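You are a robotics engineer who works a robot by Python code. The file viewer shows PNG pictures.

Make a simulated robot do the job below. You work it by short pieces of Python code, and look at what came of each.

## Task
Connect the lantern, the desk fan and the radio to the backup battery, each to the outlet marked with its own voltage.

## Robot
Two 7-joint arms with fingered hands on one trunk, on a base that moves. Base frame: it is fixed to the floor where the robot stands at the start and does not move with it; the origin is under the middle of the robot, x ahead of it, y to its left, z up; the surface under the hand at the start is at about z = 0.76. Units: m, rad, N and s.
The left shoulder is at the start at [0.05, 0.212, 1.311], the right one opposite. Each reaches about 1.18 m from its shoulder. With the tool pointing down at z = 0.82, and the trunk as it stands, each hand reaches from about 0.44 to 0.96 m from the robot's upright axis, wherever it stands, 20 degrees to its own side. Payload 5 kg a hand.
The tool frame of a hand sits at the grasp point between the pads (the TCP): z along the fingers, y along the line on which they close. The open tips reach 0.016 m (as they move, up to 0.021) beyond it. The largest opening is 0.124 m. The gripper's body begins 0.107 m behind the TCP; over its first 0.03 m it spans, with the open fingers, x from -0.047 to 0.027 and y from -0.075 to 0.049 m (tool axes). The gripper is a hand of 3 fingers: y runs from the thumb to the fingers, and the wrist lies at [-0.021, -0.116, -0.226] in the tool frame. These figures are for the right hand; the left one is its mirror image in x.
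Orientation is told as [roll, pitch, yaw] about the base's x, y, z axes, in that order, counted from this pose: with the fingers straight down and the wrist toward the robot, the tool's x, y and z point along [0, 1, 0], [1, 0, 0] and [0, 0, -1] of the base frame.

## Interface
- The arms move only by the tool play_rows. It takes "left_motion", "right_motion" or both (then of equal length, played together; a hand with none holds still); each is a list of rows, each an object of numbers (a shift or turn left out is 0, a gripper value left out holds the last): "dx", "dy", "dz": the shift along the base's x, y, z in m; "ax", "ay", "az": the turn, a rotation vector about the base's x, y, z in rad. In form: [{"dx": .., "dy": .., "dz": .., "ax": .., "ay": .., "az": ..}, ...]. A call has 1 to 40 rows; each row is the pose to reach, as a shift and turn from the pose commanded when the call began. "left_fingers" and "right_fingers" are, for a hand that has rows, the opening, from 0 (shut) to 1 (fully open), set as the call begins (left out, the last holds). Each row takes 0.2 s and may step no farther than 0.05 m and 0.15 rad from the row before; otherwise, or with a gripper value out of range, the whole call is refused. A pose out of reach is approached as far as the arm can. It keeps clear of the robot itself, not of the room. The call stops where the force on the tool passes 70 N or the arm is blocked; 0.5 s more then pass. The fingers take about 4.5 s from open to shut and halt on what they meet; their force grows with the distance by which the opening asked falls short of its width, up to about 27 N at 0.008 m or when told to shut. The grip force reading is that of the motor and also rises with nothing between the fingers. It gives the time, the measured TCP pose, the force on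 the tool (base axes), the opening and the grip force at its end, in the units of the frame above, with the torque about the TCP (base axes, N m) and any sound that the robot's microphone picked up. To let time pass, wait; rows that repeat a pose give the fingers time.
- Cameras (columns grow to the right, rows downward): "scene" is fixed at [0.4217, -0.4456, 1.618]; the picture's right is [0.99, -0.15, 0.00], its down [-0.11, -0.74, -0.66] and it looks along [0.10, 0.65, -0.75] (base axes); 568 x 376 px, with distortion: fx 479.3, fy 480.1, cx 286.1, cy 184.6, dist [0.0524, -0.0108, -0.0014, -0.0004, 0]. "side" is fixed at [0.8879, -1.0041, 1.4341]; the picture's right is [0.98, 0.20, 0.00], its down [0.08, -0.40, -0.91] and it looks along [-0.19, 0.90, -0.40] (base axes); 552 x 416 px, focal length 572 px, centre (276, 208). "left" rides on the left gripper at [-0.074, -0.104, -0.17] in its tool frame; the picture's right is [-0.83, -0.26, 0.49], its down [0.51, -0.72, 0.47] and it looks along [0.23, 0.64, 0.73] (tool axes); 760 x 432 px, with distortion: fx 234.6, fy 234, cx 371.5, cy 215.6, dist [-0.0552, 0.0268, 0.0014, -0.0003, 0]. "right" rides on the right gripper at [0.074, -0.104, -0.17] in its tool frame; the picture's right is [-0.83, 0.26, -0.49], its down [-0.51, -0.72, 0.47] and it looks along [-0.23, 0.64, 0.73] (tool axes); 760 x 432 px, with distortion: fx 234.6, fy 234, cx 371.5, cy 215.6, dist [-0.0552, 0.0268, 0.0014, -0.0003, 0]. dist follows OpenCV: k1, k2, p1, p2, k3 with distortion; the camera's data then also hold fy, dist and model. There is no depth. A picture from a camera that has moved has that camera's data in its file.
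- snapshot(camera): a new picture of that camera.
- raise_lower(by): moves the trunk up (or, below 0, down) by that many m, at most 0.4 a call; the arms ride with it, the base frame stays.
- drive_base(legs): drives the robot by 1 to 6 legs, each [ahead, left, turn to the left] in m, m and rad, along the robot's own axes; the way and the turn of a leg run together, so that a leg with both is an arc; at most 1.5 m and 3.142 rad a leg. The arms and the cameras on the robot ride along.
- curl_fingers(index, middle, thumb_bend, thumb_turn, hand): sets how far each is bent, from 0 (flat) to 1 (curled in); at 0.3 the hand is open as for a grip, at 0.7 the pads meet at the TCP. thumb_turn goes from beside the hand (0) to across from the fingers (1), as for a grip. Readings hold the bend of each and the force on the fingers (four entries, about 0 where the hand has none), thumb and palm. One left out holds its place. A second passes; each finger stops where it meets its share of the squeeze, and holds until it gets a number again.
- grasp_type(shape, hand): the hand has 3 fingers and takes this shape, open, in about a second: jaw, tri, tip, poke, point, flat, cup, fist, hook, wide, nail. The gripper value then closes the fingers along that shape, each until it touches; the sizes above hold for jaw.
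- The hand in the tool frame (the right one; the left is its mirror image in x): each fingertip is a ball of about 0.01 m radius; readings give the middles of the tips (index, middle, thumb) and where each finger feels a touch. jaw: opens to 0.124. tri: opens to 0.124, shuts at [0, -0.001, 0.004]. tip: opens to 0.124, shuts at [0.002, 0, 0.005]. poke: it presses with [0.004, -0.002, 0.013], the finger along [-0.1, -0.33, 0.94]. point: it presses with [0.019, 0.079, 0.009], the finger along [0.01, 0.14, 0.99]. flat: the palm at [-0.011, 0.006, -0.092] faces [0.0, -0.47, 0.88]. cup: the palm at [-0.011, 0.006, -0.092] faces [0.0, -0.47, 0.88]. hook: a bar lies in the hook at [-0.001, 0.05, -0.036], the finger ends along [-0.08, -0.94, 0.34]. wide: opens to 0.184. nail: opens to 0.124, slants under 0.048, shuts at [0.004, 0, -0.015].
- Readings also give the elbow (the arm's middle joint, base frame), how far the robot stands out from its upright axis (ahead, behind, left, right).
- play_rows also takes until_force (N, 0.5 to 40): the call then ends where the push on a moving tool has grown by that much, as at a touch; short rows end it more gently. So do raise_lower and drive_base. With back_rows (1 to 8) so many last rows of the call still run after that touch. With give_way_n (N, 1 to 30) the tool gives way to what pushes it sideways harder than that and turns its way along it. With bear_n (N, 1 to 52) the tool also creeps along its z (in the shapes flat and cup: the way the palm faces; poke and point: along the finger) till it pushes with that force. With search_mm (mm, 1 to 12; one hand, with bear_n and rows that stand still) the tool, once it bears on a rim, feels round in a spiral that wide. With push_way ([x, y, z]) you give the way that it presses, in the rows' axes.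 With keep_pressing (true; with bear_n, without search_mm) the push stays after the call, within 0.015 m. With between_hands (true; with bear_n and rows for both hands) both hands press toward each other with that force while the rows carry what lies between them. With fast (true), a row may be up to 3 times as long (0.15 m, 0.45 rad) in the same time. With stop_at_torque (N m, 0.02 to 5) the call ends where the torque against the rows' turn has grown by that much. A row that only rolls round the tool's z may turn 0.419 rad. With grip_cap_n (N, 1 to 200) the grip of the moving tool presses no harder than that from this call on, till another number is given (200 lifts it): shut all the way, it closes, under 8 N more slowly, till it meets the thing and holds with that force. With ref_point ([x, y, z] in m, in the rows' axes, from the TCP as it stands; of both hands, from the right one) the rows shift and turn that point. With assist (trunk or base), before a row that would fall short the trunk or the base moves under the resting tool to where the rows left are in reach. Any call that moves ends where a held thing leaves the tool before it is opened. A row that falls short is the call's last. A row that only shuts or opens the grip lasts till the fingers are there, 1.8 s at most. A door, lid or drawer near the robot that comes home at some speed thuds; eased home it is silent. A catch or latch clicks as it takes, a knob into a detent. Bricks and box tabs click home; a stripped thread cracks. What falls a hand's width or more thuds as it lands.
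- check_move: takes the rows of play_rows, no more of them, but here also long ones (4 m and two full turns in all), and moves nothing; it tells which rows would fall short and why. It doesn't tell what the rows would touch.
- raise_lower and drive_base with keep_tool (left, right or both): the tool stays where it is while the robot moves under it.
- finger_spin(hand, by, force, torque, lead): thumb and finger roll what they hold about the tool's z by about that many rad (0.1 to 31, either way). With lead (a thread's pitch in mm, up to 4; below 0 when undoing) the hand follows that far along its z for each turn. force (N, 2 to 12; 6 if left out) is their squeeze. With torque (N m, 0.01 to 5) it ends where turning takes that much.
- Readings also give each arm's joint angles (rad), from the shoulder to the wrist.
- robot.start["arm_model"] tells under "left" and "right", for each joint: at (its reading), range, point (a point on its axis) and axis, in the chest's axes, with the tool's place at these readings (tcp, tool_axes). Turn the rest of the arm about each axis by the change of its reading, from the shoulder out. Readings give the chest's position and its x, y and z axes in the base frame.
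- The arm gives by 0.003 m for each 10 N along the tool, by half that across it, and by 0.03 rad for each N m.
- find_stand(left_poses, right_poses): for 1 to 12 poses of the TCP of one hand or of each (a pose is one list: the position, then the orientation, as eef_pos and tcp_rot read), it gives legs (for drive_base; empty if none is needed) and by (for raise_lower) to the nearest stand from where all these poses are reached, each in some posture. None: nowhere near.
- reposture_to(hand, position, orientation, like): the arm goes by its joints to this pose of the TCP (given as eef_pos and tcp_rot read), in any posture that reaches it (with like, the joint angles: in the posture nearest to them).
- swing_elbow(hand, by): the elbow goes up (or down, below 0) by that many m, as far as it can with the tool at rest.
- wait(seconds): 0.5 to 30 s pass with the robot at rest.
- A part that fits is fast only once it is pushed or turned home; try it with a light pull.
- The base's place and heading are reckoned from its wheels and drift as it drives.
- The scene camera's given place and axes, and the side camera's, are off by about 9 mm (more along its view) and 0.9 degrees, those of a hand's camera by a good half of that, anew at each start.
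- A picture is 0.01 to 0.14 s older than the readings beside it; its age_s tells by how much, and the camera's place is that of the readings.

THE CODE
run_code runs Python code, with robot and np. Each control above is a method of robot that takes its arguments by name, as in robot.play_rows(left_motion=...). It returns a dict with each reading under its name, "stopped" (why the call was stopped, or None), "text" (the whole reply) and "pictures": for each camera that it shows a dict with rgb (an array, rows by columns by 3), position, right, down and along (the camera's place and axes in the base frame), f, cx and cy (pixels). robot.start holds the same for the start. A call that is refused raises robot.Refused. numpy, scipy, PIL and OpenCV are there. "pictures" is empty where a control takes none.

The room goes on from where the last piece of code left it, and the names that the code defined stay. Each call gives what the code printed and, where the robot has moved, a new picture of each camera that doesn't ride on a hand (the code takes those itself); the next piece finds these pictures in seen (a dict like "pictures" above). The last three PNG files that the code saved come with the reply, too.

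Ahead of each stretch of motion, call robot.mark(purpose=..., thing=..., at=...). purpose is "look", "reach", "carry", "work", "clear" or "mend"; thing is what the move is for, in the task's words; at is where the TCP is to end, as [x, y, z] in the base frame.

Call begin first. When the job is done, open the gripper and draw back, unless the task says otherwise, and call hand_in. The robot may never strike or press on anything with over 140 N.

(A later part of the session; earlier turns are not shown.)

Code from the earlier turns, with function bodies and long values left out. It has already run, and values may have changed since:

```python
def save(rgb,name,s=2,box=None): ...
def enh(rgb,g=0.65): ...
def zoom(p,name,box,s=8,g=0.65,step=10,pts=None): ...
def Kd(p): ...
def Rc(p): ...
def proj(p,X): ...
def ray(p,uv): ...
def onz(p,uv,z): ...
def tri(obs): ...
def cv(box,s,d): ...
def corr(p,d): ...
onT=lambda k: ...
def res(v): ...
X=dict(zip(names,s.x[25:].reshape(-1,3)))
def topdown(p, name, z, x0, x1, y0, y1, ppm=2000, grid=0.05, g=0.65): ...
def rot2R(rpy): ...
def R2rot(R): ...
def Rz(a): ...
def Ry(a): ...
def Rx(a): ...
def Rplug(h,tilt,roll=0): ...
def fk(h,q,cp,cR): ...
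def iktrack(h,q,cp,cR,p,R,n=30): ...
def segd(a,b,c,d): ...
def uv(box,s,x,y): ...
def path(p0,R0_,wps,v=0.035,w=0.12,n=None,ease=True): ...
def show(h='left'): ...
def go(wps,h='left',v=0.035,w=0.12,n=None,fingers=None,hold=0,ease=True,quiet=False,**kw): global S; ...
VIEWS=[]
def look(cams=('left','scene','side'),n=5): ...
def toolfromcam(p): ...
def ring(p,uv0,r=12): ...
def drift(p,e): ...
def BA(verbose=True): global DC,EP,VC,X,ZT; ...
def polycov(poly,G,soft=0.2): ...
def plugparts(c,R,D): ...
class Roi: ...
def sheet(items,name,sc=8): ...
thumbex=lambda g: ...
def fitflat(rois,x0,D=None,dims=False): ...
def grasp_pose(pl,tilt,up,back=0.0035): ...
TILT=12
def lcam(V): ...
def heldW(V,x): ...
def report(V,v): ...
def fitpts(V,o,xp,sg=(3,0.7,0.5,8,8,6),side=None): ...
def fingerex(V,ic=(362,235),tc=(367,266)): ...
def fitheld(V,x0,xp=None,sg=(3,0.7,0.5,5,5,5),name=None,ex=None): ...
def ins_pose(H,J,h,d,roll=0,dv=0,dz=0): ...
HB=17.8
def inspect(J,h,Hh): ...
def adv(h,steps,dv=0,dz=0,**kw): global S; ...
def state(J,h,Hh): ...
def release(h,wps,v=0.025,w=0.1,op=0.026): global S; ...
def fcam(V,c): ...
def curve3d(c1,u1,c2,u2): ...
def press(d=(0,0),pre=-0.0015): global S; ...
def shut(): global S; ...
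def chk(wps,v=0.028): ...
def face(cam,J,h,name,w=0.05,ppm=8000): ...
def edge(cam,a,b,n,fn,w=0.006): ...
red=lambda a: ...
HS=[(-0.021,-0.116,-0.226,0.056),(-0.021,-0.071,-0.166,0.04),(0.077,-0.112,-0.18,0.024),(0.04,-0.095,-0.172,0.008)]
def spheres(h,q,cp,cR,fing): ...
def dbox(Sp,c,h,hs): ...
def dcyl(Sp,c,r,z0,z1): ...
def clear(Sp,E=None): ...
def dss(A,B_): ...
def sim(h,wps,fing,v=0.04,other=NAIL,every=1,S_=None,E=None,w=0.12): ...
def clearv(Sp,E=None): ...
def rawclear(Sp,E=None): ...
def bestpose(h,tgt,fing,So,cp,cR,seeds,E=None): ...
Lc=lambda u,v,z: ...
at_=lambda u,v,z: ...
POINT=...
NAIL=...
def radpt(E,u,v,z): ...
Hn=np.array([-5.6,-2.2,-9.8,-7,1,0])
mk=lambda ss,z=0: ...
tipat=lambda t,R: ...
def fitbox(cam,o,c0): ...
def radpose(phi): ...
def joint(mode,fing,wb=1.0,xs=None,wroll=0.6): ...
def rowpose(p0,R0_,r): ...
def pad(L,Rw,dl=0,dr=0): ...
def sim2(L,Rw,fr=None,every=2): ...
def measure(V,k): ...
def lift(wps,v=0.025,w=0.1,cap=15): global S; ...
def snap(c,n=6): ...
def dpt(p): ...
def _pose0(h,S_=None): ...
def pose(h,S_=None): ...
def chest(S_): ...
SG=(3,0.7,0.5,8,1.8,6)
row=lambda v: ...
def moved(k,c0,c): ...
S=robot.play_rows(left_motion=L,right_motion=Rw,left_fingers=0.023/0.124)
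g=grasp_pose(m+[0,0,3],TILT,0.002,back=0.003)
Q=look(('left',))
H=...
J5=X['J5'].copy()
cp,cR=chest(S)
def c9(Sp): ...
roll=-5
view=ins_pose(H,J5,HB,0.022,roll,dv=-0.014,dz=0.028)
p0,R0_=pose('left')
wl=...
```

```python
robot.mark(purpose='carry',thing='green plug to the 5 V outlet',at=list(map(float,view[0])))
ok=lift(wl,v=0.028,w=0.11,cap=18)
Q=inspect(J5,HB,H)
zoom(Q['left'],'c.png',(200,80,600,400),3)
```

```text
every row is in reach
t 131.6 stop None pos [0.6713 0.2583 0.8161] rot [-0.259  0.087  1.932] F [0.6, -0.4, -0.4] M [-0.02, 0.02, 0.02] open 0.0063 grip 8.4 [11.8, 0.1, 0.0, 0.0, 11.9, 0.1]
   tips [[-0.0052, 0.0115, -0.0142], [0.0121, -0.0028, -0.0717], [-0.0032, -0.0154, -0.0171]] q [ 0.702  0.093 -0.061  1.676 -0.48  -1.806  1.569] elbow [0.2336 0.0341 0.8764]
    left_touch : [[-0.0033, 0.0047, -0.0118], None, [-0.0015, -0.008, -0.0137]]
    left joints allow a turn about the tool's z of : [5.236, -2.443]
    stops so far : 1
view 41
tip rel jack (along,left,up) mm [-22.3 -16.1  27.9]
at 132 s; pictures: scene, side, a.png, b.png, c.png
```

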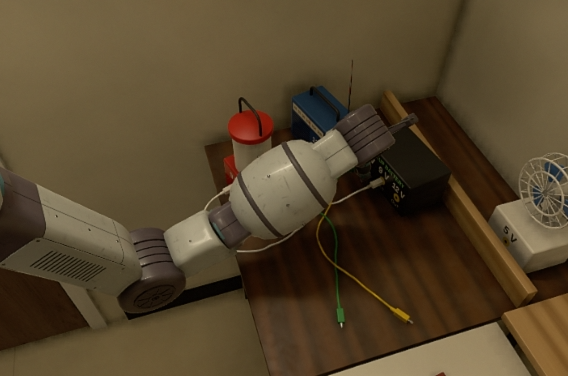

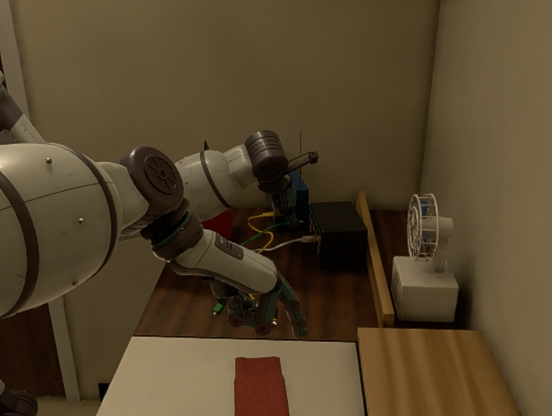

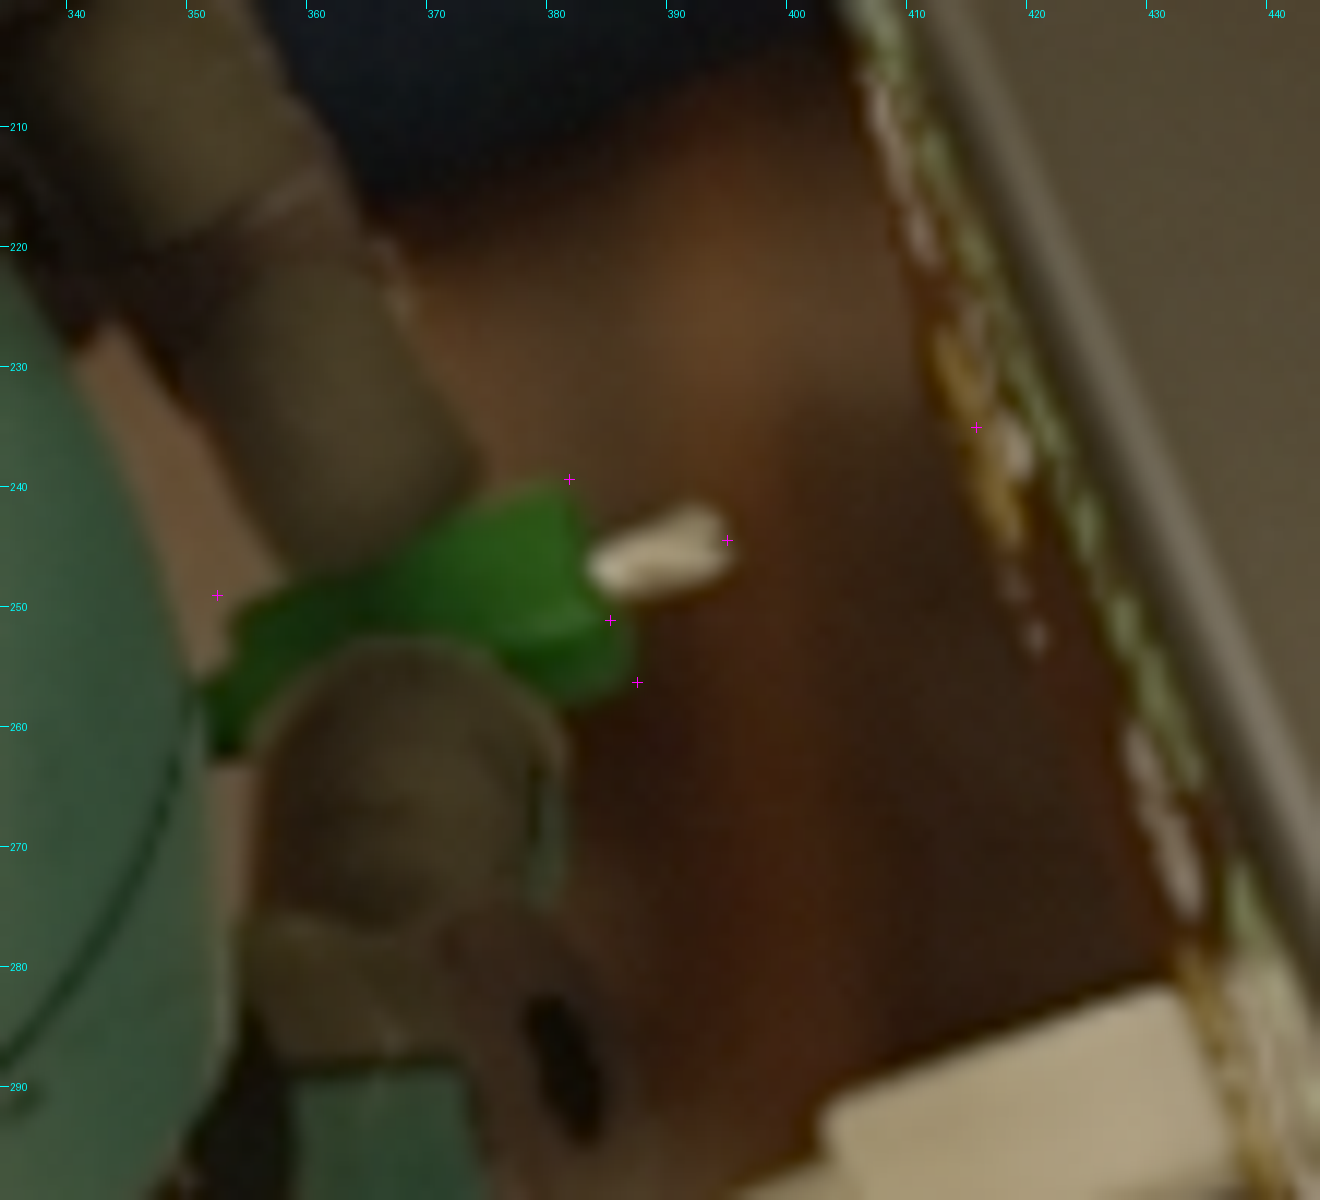

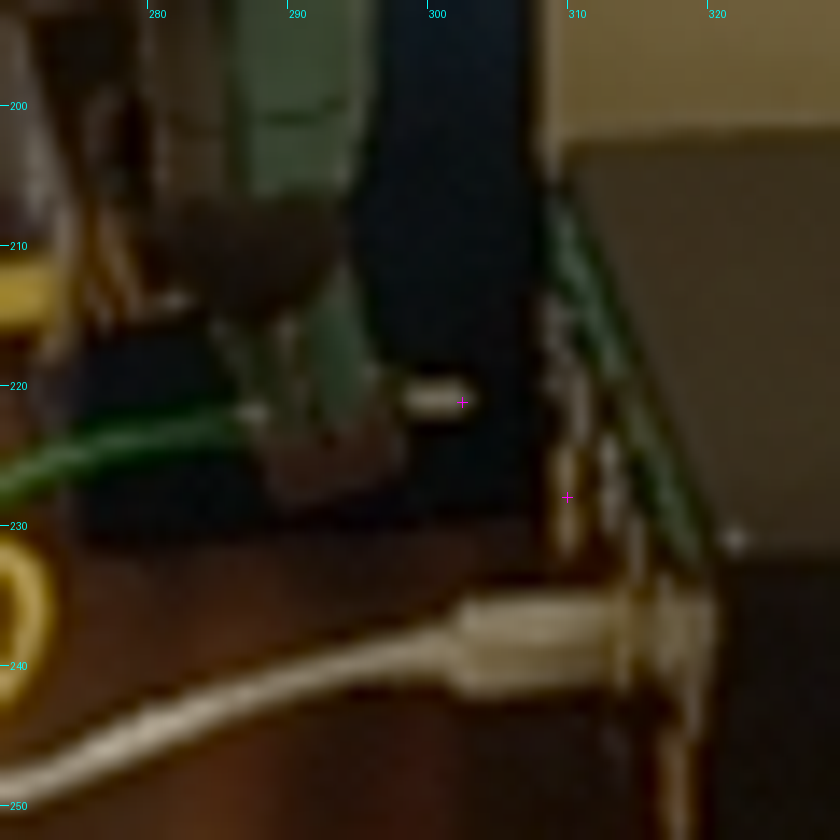

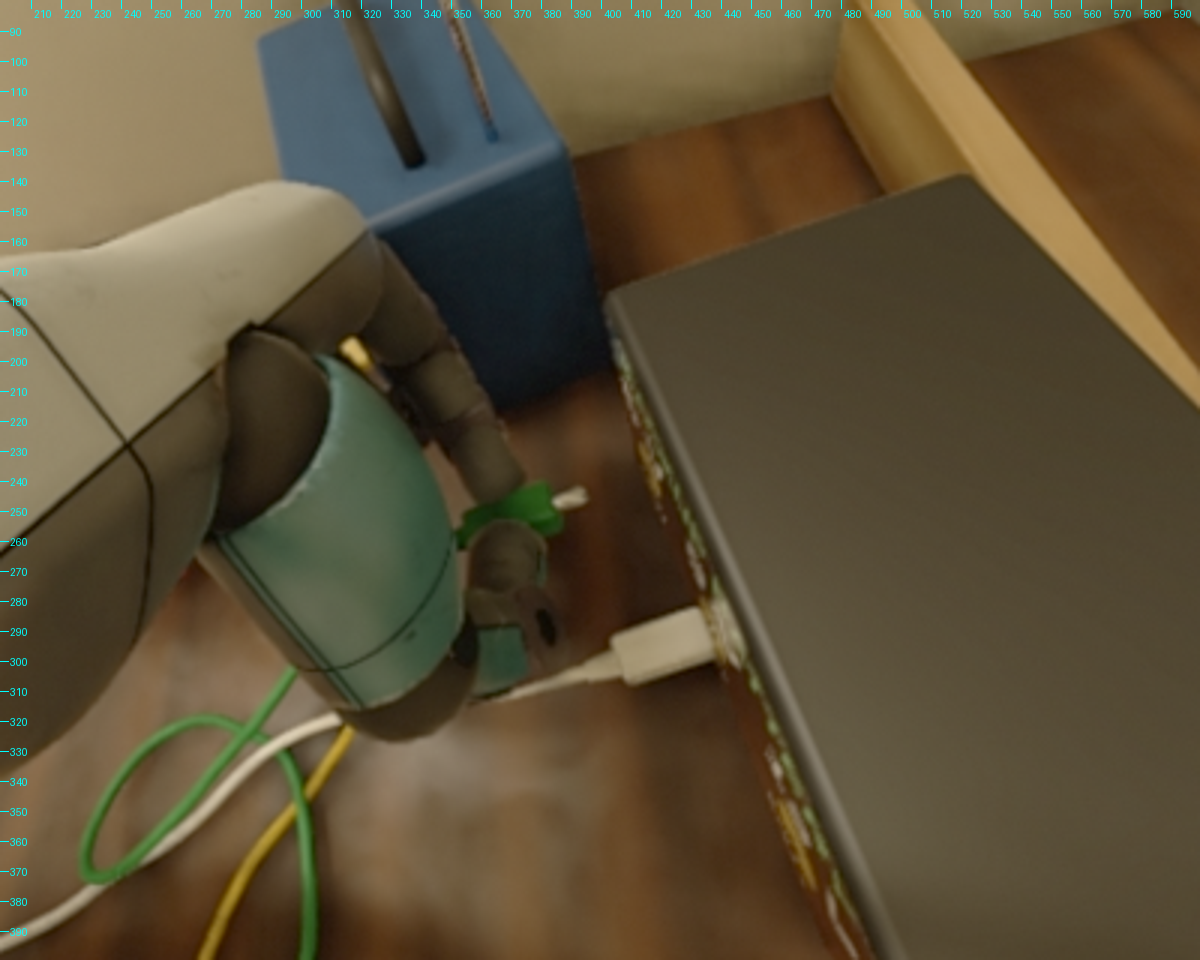

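```python
H=fitpts(Q,cv((335,200,445,300),12,dict(tip=(728,537),ff=(570,478),fn=(606,615),fb=(640,680),rf=(222,612))),H,sg=SG,side=np.array([302.8,221.0]))
tg=ins_pose(H,J5,HB,0.004,roll)
robot.mark(purpose='carry',thing='green plug to the 5 V outlet',at=list(map(float,tg[0])))
go([ins_pose(H,J5,HB,0.011,roll,dv=-0.002,dz=0.011),tg],v=0.006,w=0.05,until_force=2.5,quiet=True)
state(J5,HB,H)
Q=inspect(J5,HB,H)
zoom(Q['left'],'c.png',(280,130,500,350),5)
```

```text
held [-6.  -2.8 -9.3 -1.5  1.6 -6.2] tip [0.7005 0.2638 0.8283] tip in tool [-0.0286 -0.0035 -0.0038] heading 19.3 pitch(down) -1.3
  res [-0.2 -0.4 -0.5  0.4  0.7 -0.1  0.4  0.4 -0.3 -0.8 -0.  -0.7  0.3  0.2 -0.8 -0.6 -0.7  0.2]
t 133.6 stop: stopped in row 7 (left hand): the force on the tool changed by as much as was asked; the commanded pose now lies on the row's line, as far along as the tool got | tip-jack cam [-8.9 -0.8  9. ] read [-9.  -0.7  9.4] F [ 0.9 -1.9 -0.8] M [0.05, 0.03, -0.02] grip 8.3 0.006 [[-0.004, 0.0048, -0.0131], None, [-0.0039, -0.0078, -0.0163]]
    stopped in row 7 (left hand) : the force on the tool changed by as much as was asked; the commanded pose now lies on the row's line, as far along as the tool got
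view 42
tip rel jack (along,left,up) mm [-8.9 -0.8  9. ]
at 134 s; pictures: scene, side, a.png, b.png, c.png
```

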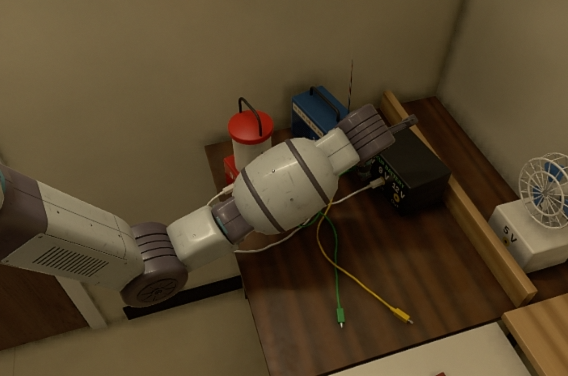

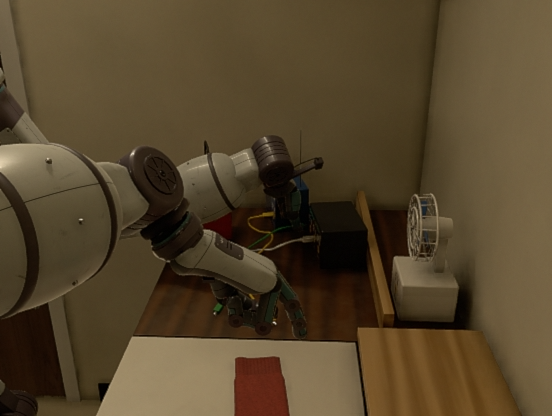

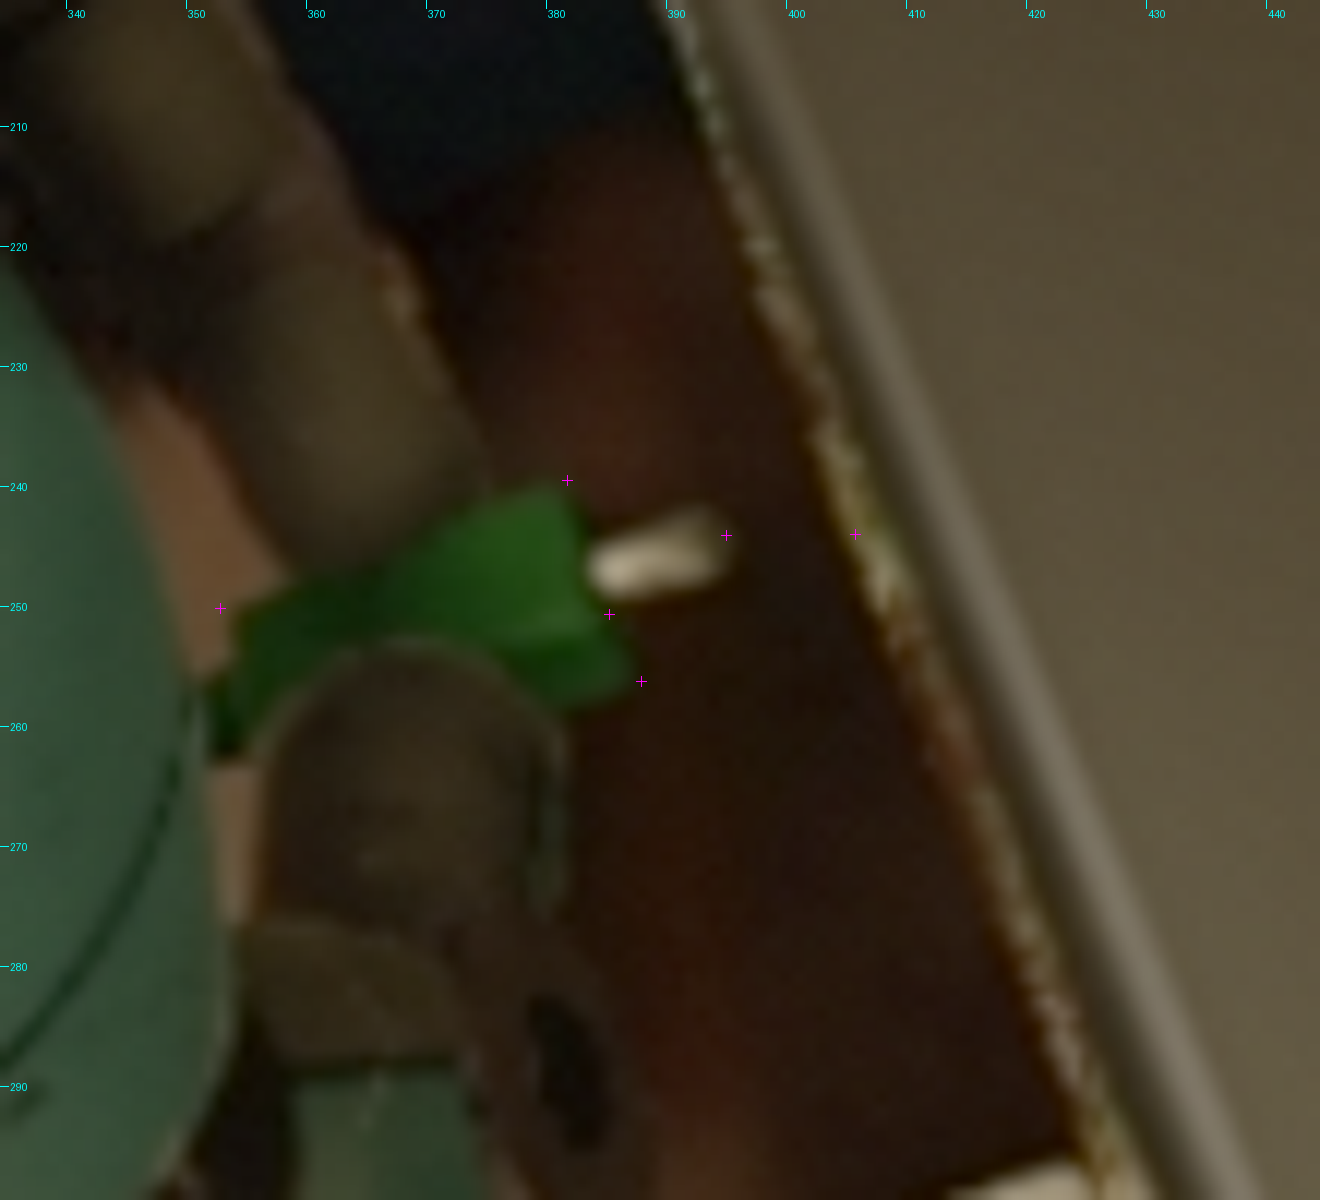

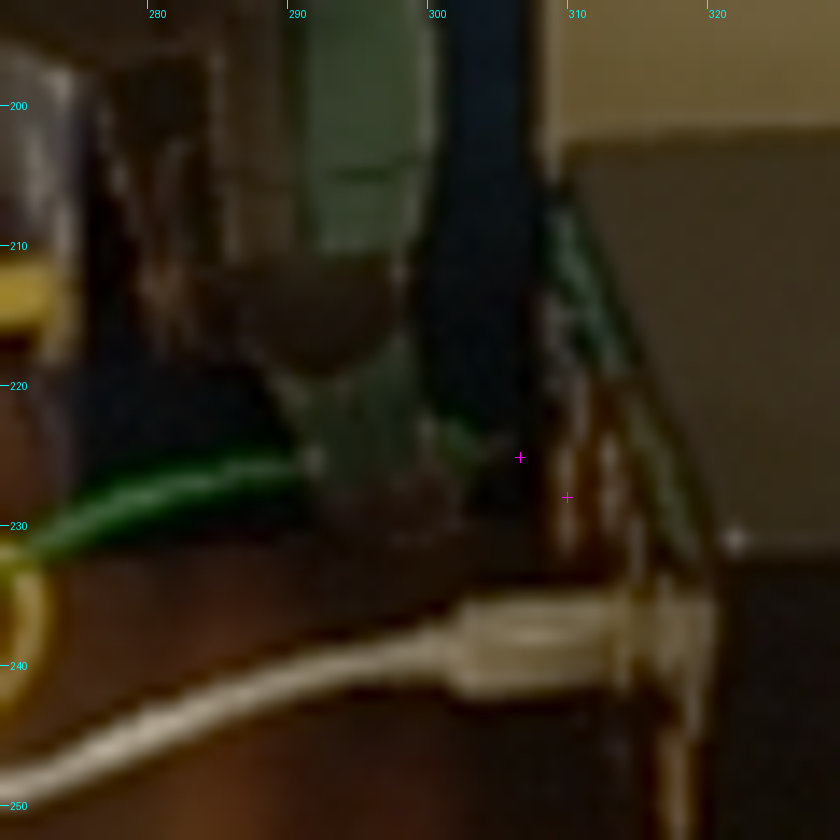

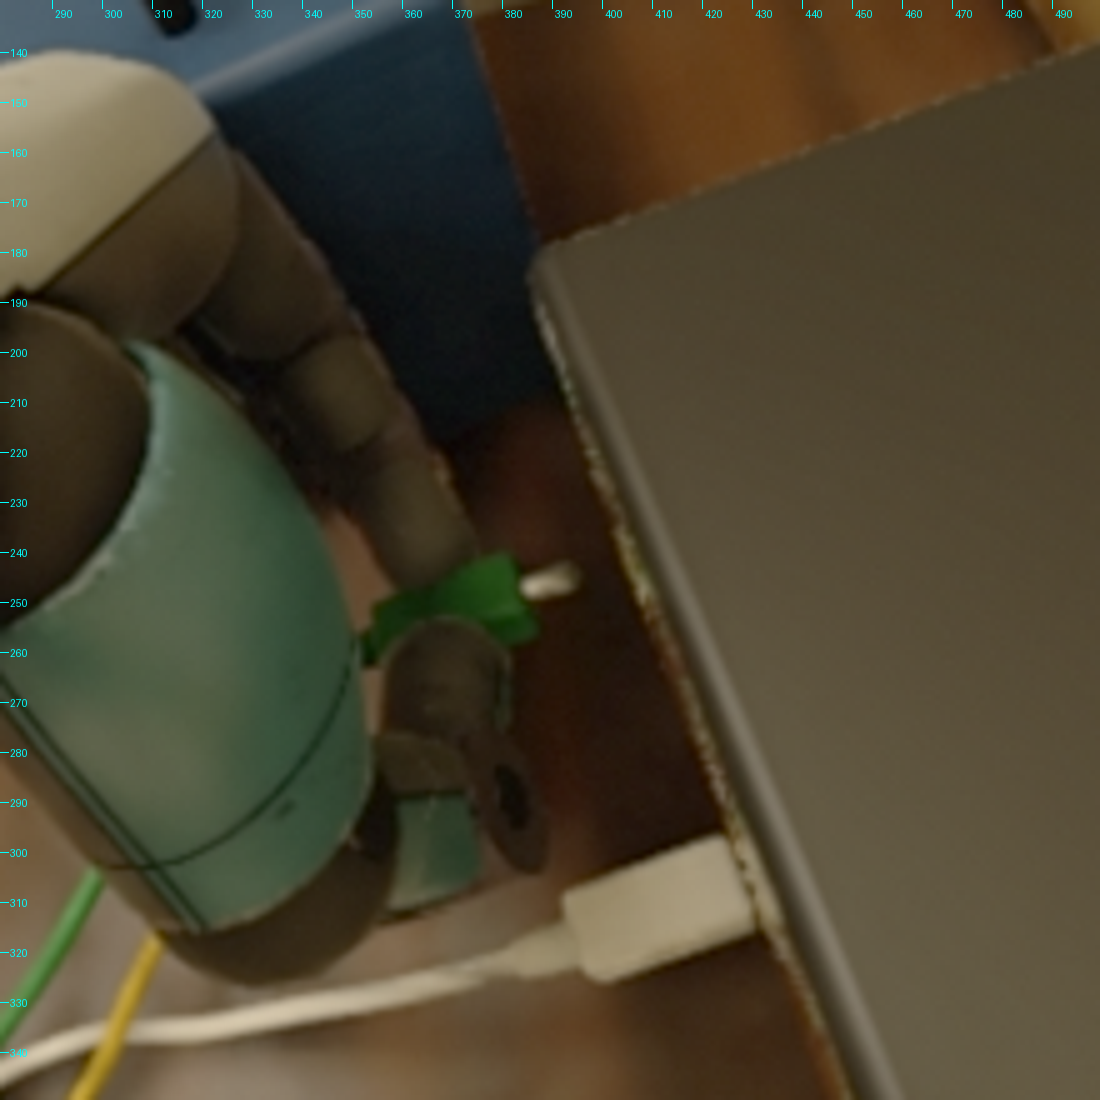

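```python
roll=-3
tg=ins_pose(H,J5,HB+1.5,0.003,roll)
robot.mark(purpose='carry',thing='green plug to the 5 V outlet',at=list(map(float,tg[0])))
go([tg],v=0.004,w=0.03,until_force=4,quiet=True)
state(J5,HB,H);print(S['left_finger forces'])
Q=inspect(J5,HB,H)
zoom(Q['left'],'c.png',(280,130,500,350),5)
```

```text
t 135.1 stop: None | tip-jack cam [-4.1  1.2  0.8] read [-4.2  1.   1.9] F [-0.6 -0.5 -0.2] M [0.02, 0.02, 0.03] grip 8.6 0.0064 [[-0.0039, 0.005, -0.012], None, [-0.003, -0.009, -0.014]]
[10.8, 0.1, 0.1, 0.0, 10.1, 0.0]
view 43
tip rel jack (along,left,up) mm [-4.3  1.1  0.7]
at 135 s; pictures: scene, side, a.png, b.png, c.png
```

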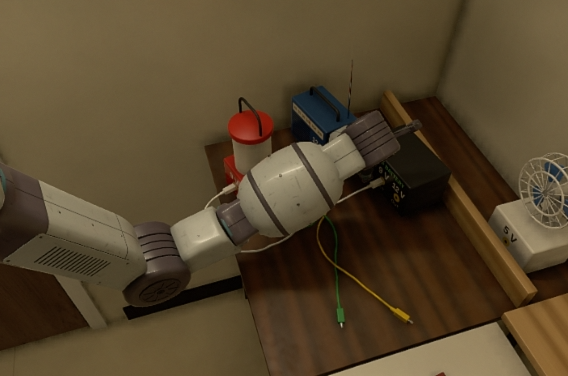

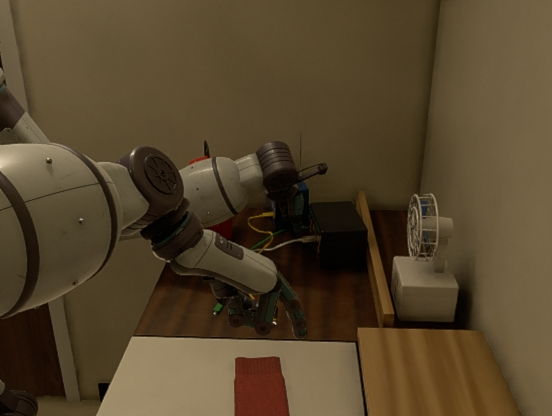

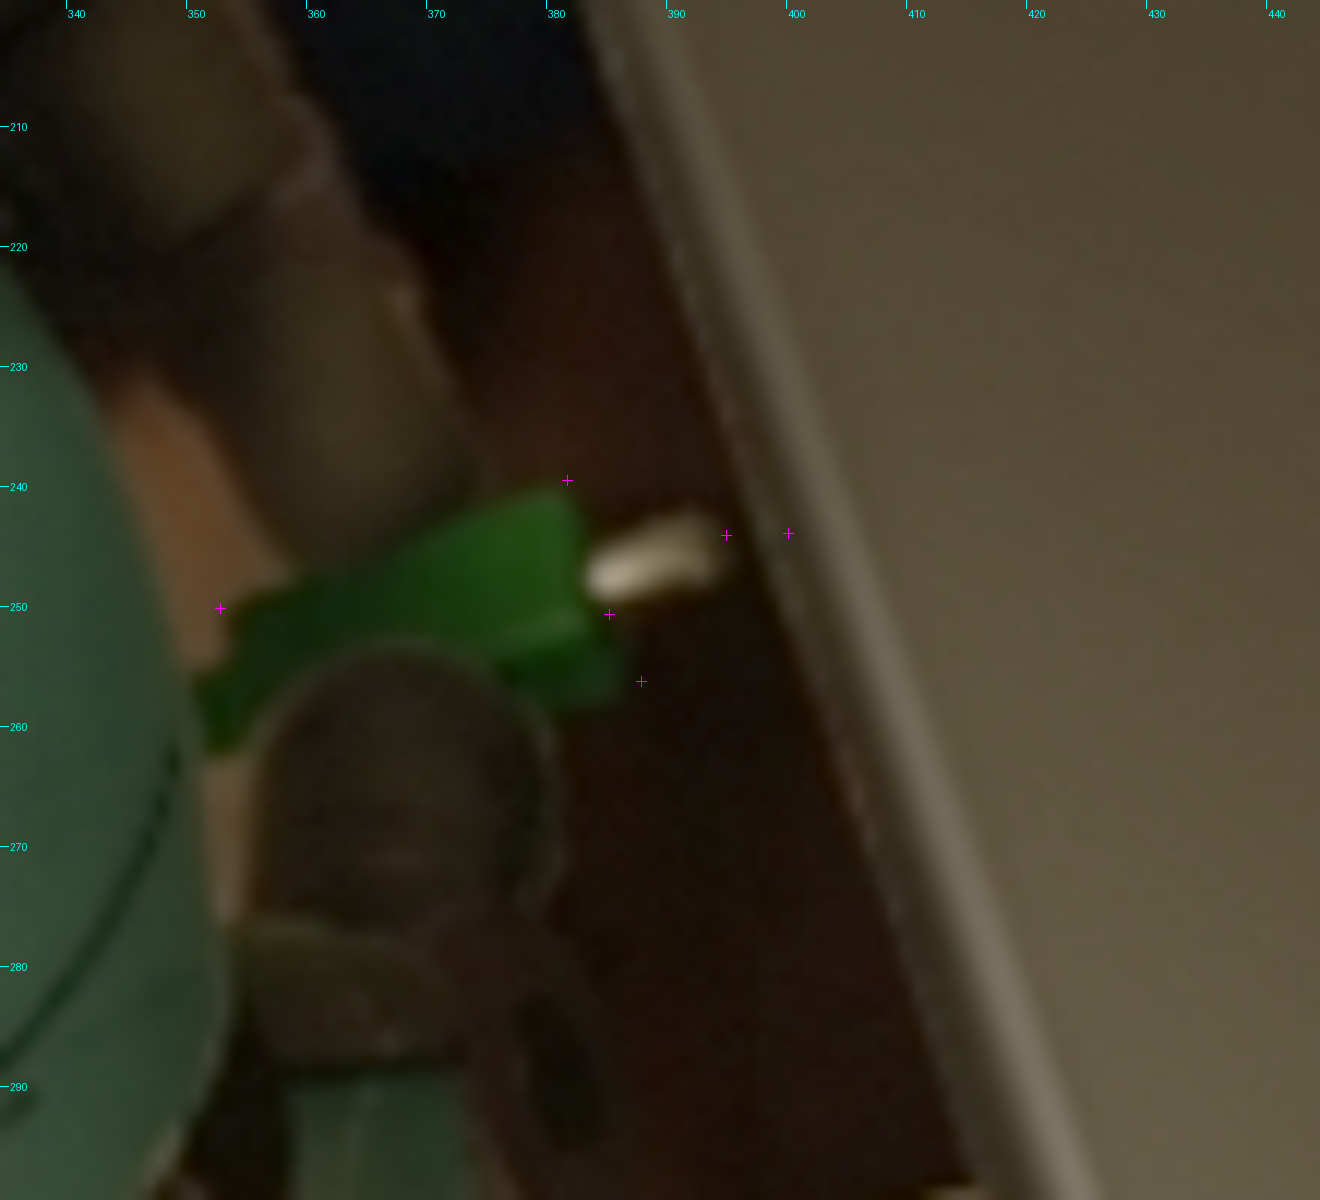

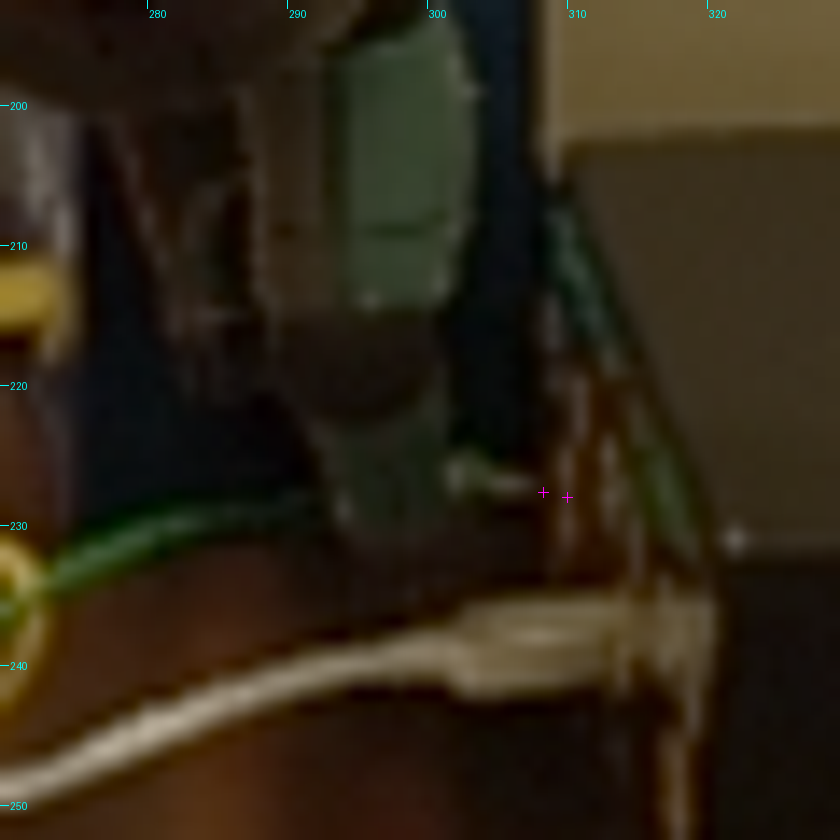

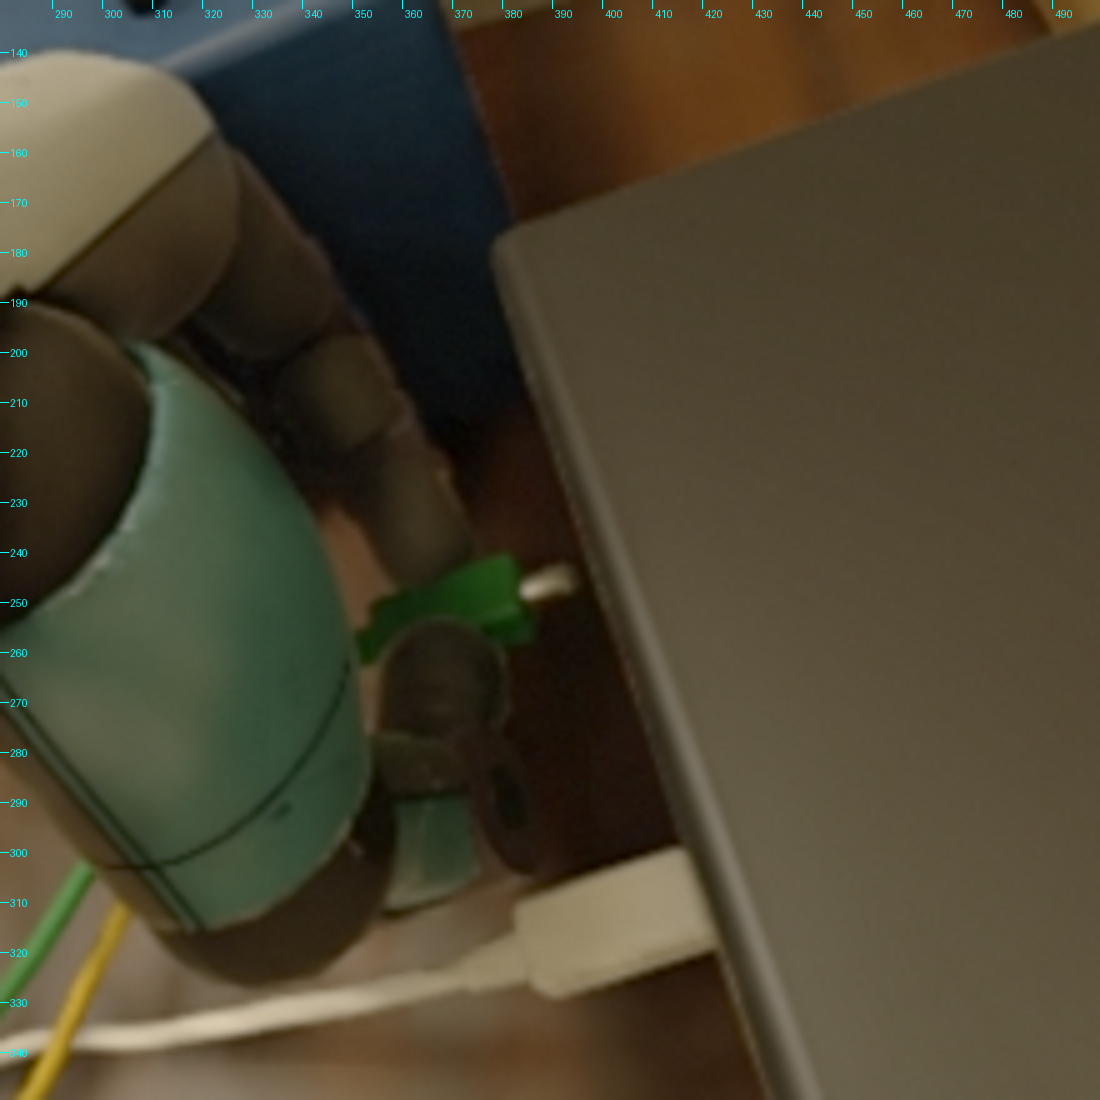

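```python
c9c=X['J9']-0.0138*Rz(HB)[:,0]
P9=[c9c+Rz(HB)@[sx*0.0138,sy*0.00635,sz*0.0045] for sx in(-1,1) for sy in(-1,1) for sz in(-1,1)]+[X['J9']-0.04*Rz(HB)[:,0]]
for i,nm in((41,'a.png'),(42,'b.png'),(43,'c.png')):
    V=VIEWS[i];u=proj(lcam(V),c9c)[0].astype(int)
    zoom(V['left'],nm,(u[0]-40,u[1]-22,u[0]+30,u[1]+25),14,pts=proj(lcam(V),P9))
```

```text
at 135 s; pictures: a.png, b.png, c.png
```

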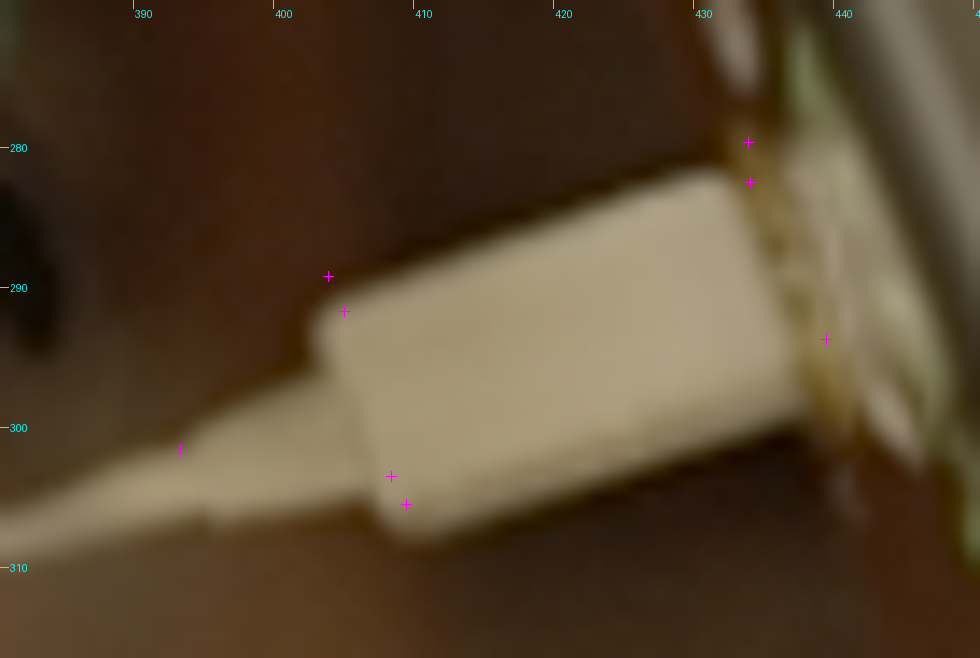

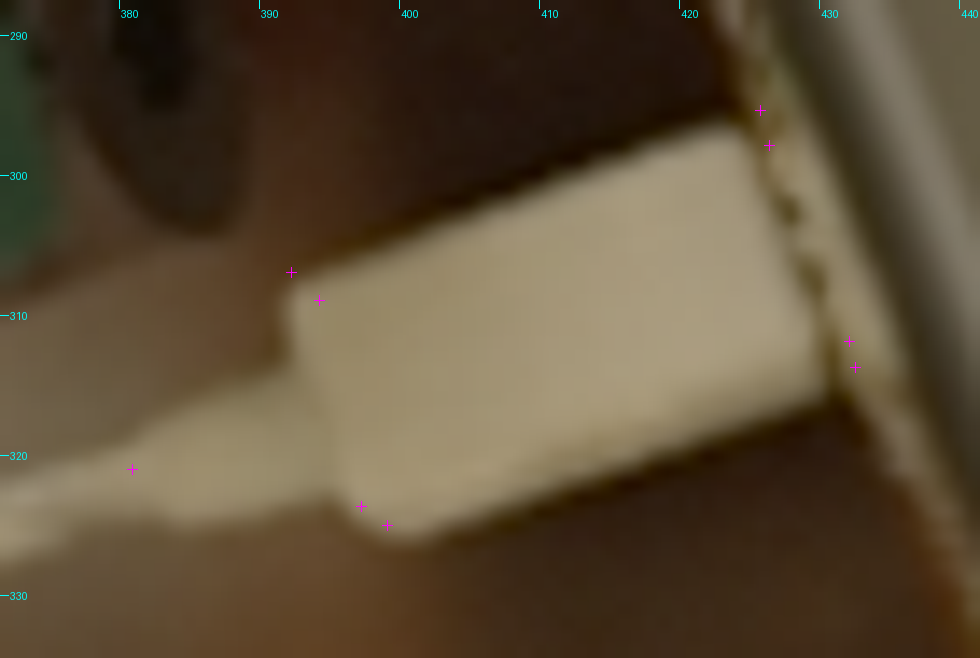

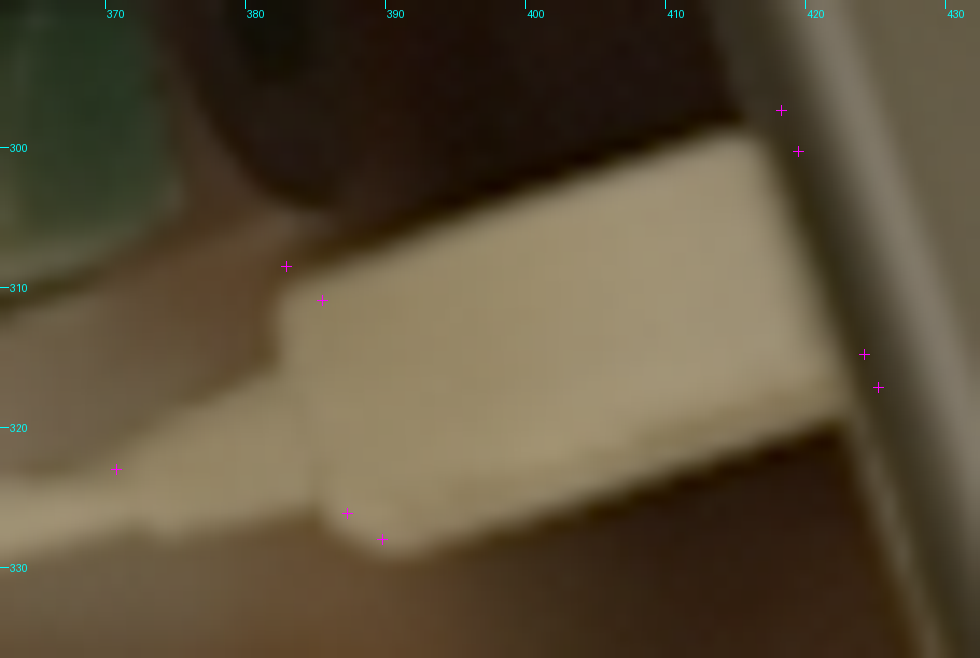

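```python
p,_=pose('left')
robot.mark(purpose='work',thing='green plug into the 5 V outlet',at=list(map(float,p+Rz(HB)@[0.0135,-0.001,-0.001])))
adv(HB,[1,2.5,4,5.5,7,8.5,10,11.5,13],dv=-1.0,dz=-1.0,until_force=5)
state(J5,HB,H);print(S['left_finger forces'])
Q=inspect(J5,HB,H)
```

```text
t 137.3 stop: stopped in row 8 (left hand): the force on the tool changed by as much as was asked; the commanded pose now lies on the row's line, as far along as the tool got | tip-jack cam [ 3.2 -0.1 -0.8] read [4.  0.6 0.3] F [-1.4 -0.1  0.3] M [0.01, -0.01, -0.01] grip 17.0 0.0064 [[-0.0024, 0.005, -0.0113], None, [-0.0023, -0.008, -0.0125]]
    stopped in row 8 (left hand) : the force on the tool changed by as much as was asked; the commanded pose now lies on the row's line, as far along as the tool got
[14.7, 0.0, 0.1, 0.0, 14.7, 0.0]
view 44
tip rel jack (along,left,up) mm [ 3.2 -0.1 -0.8]
at 137 s; pictures: scene, side, a.png, b.png
```

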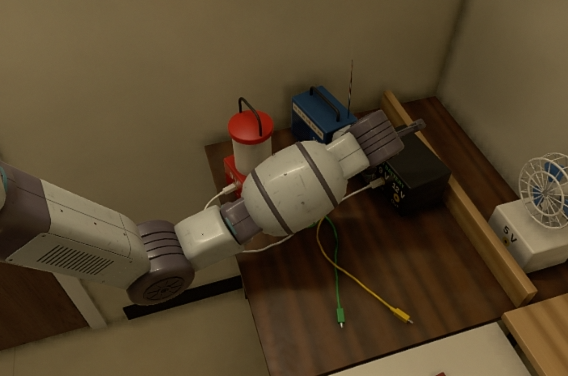

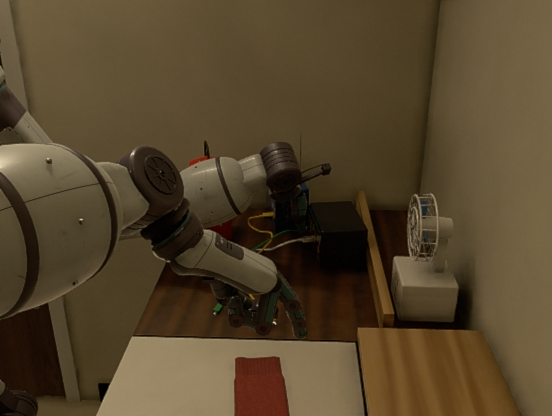

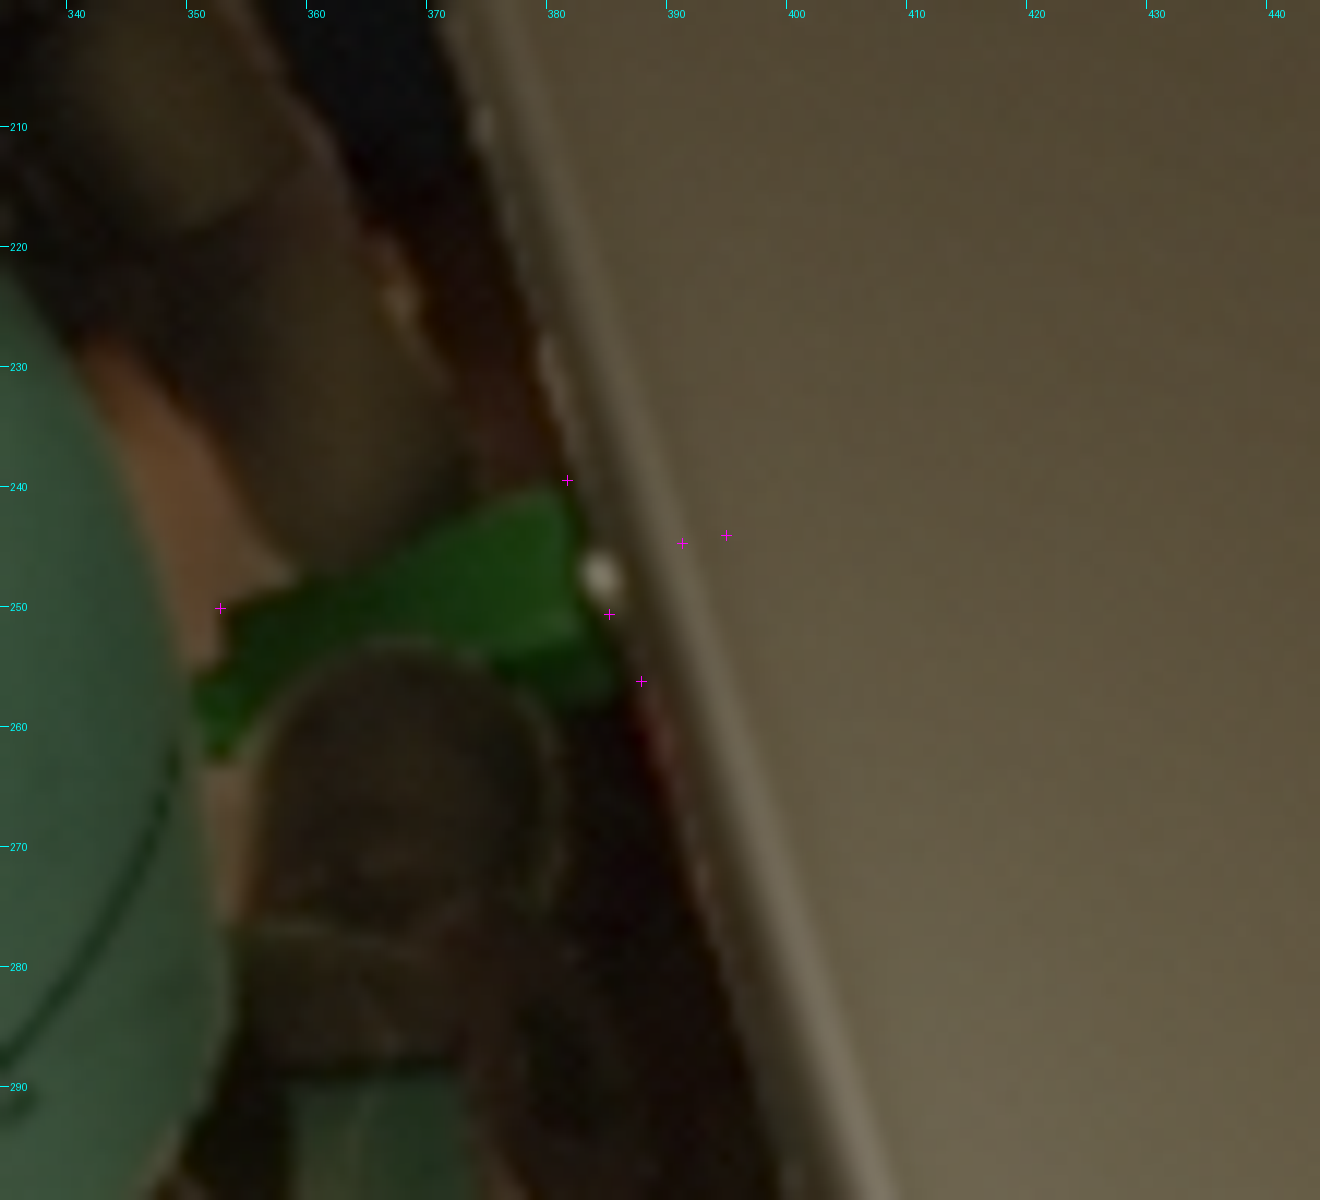

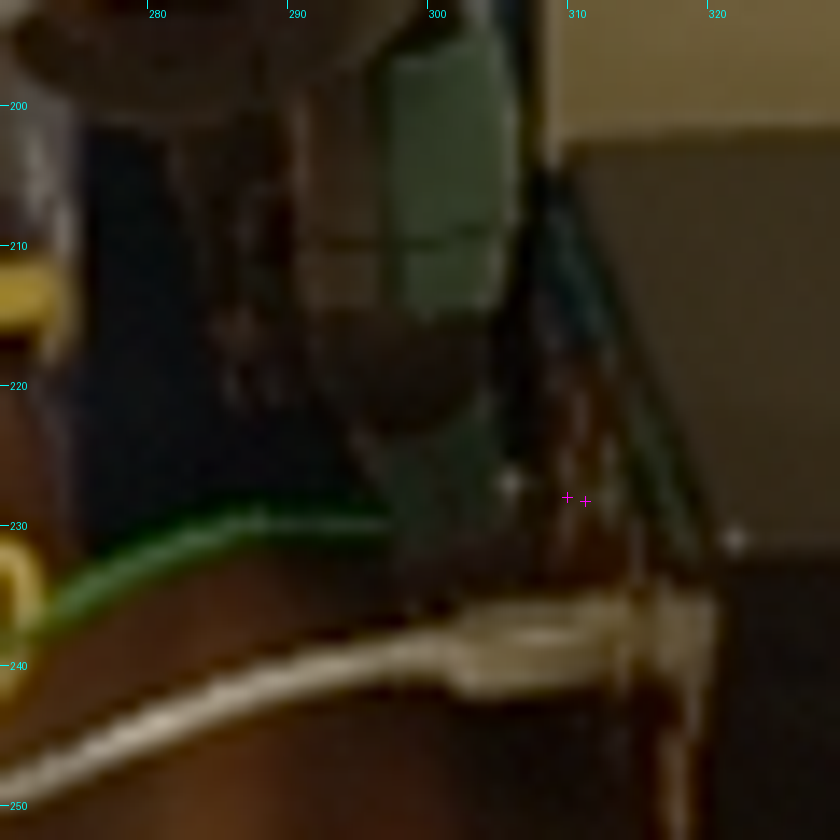

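```python
p,_=pose('left')
robot.mark(purpose='work',thing='green plug into the 5 V outlet',at=list(map(float,p+Rz(HB)@[0.007,0,0])))
adv(HB,[1.5,3,4.5,6,7.5,9,10,11,12],until_force=13)
state(J5,HB,H);print(S['left_finger forces'])
Q=inspect(J5,HB,H)
```

```text
t 139.3 stop: None | tip-jack cam [10.1  0.4  0.6] read [10.   1.   1.1] F [-12.4   1.    1.3] M [0.07, -0.19, 0.09] grip 18.0 0.0056 [[-0.0058, 0.0046, -0.0125], None, [-0.0017, -0.0075, -0.0138]]
    heard : snap
[15.8, 0.0, 0.0, 0.1, 15.7, 0.1]
view 45
tip rel jack (along,left,up) mm [10.1  0.4  0.6]
at 139 s; pictures: scene, side, a.png, b.png
```

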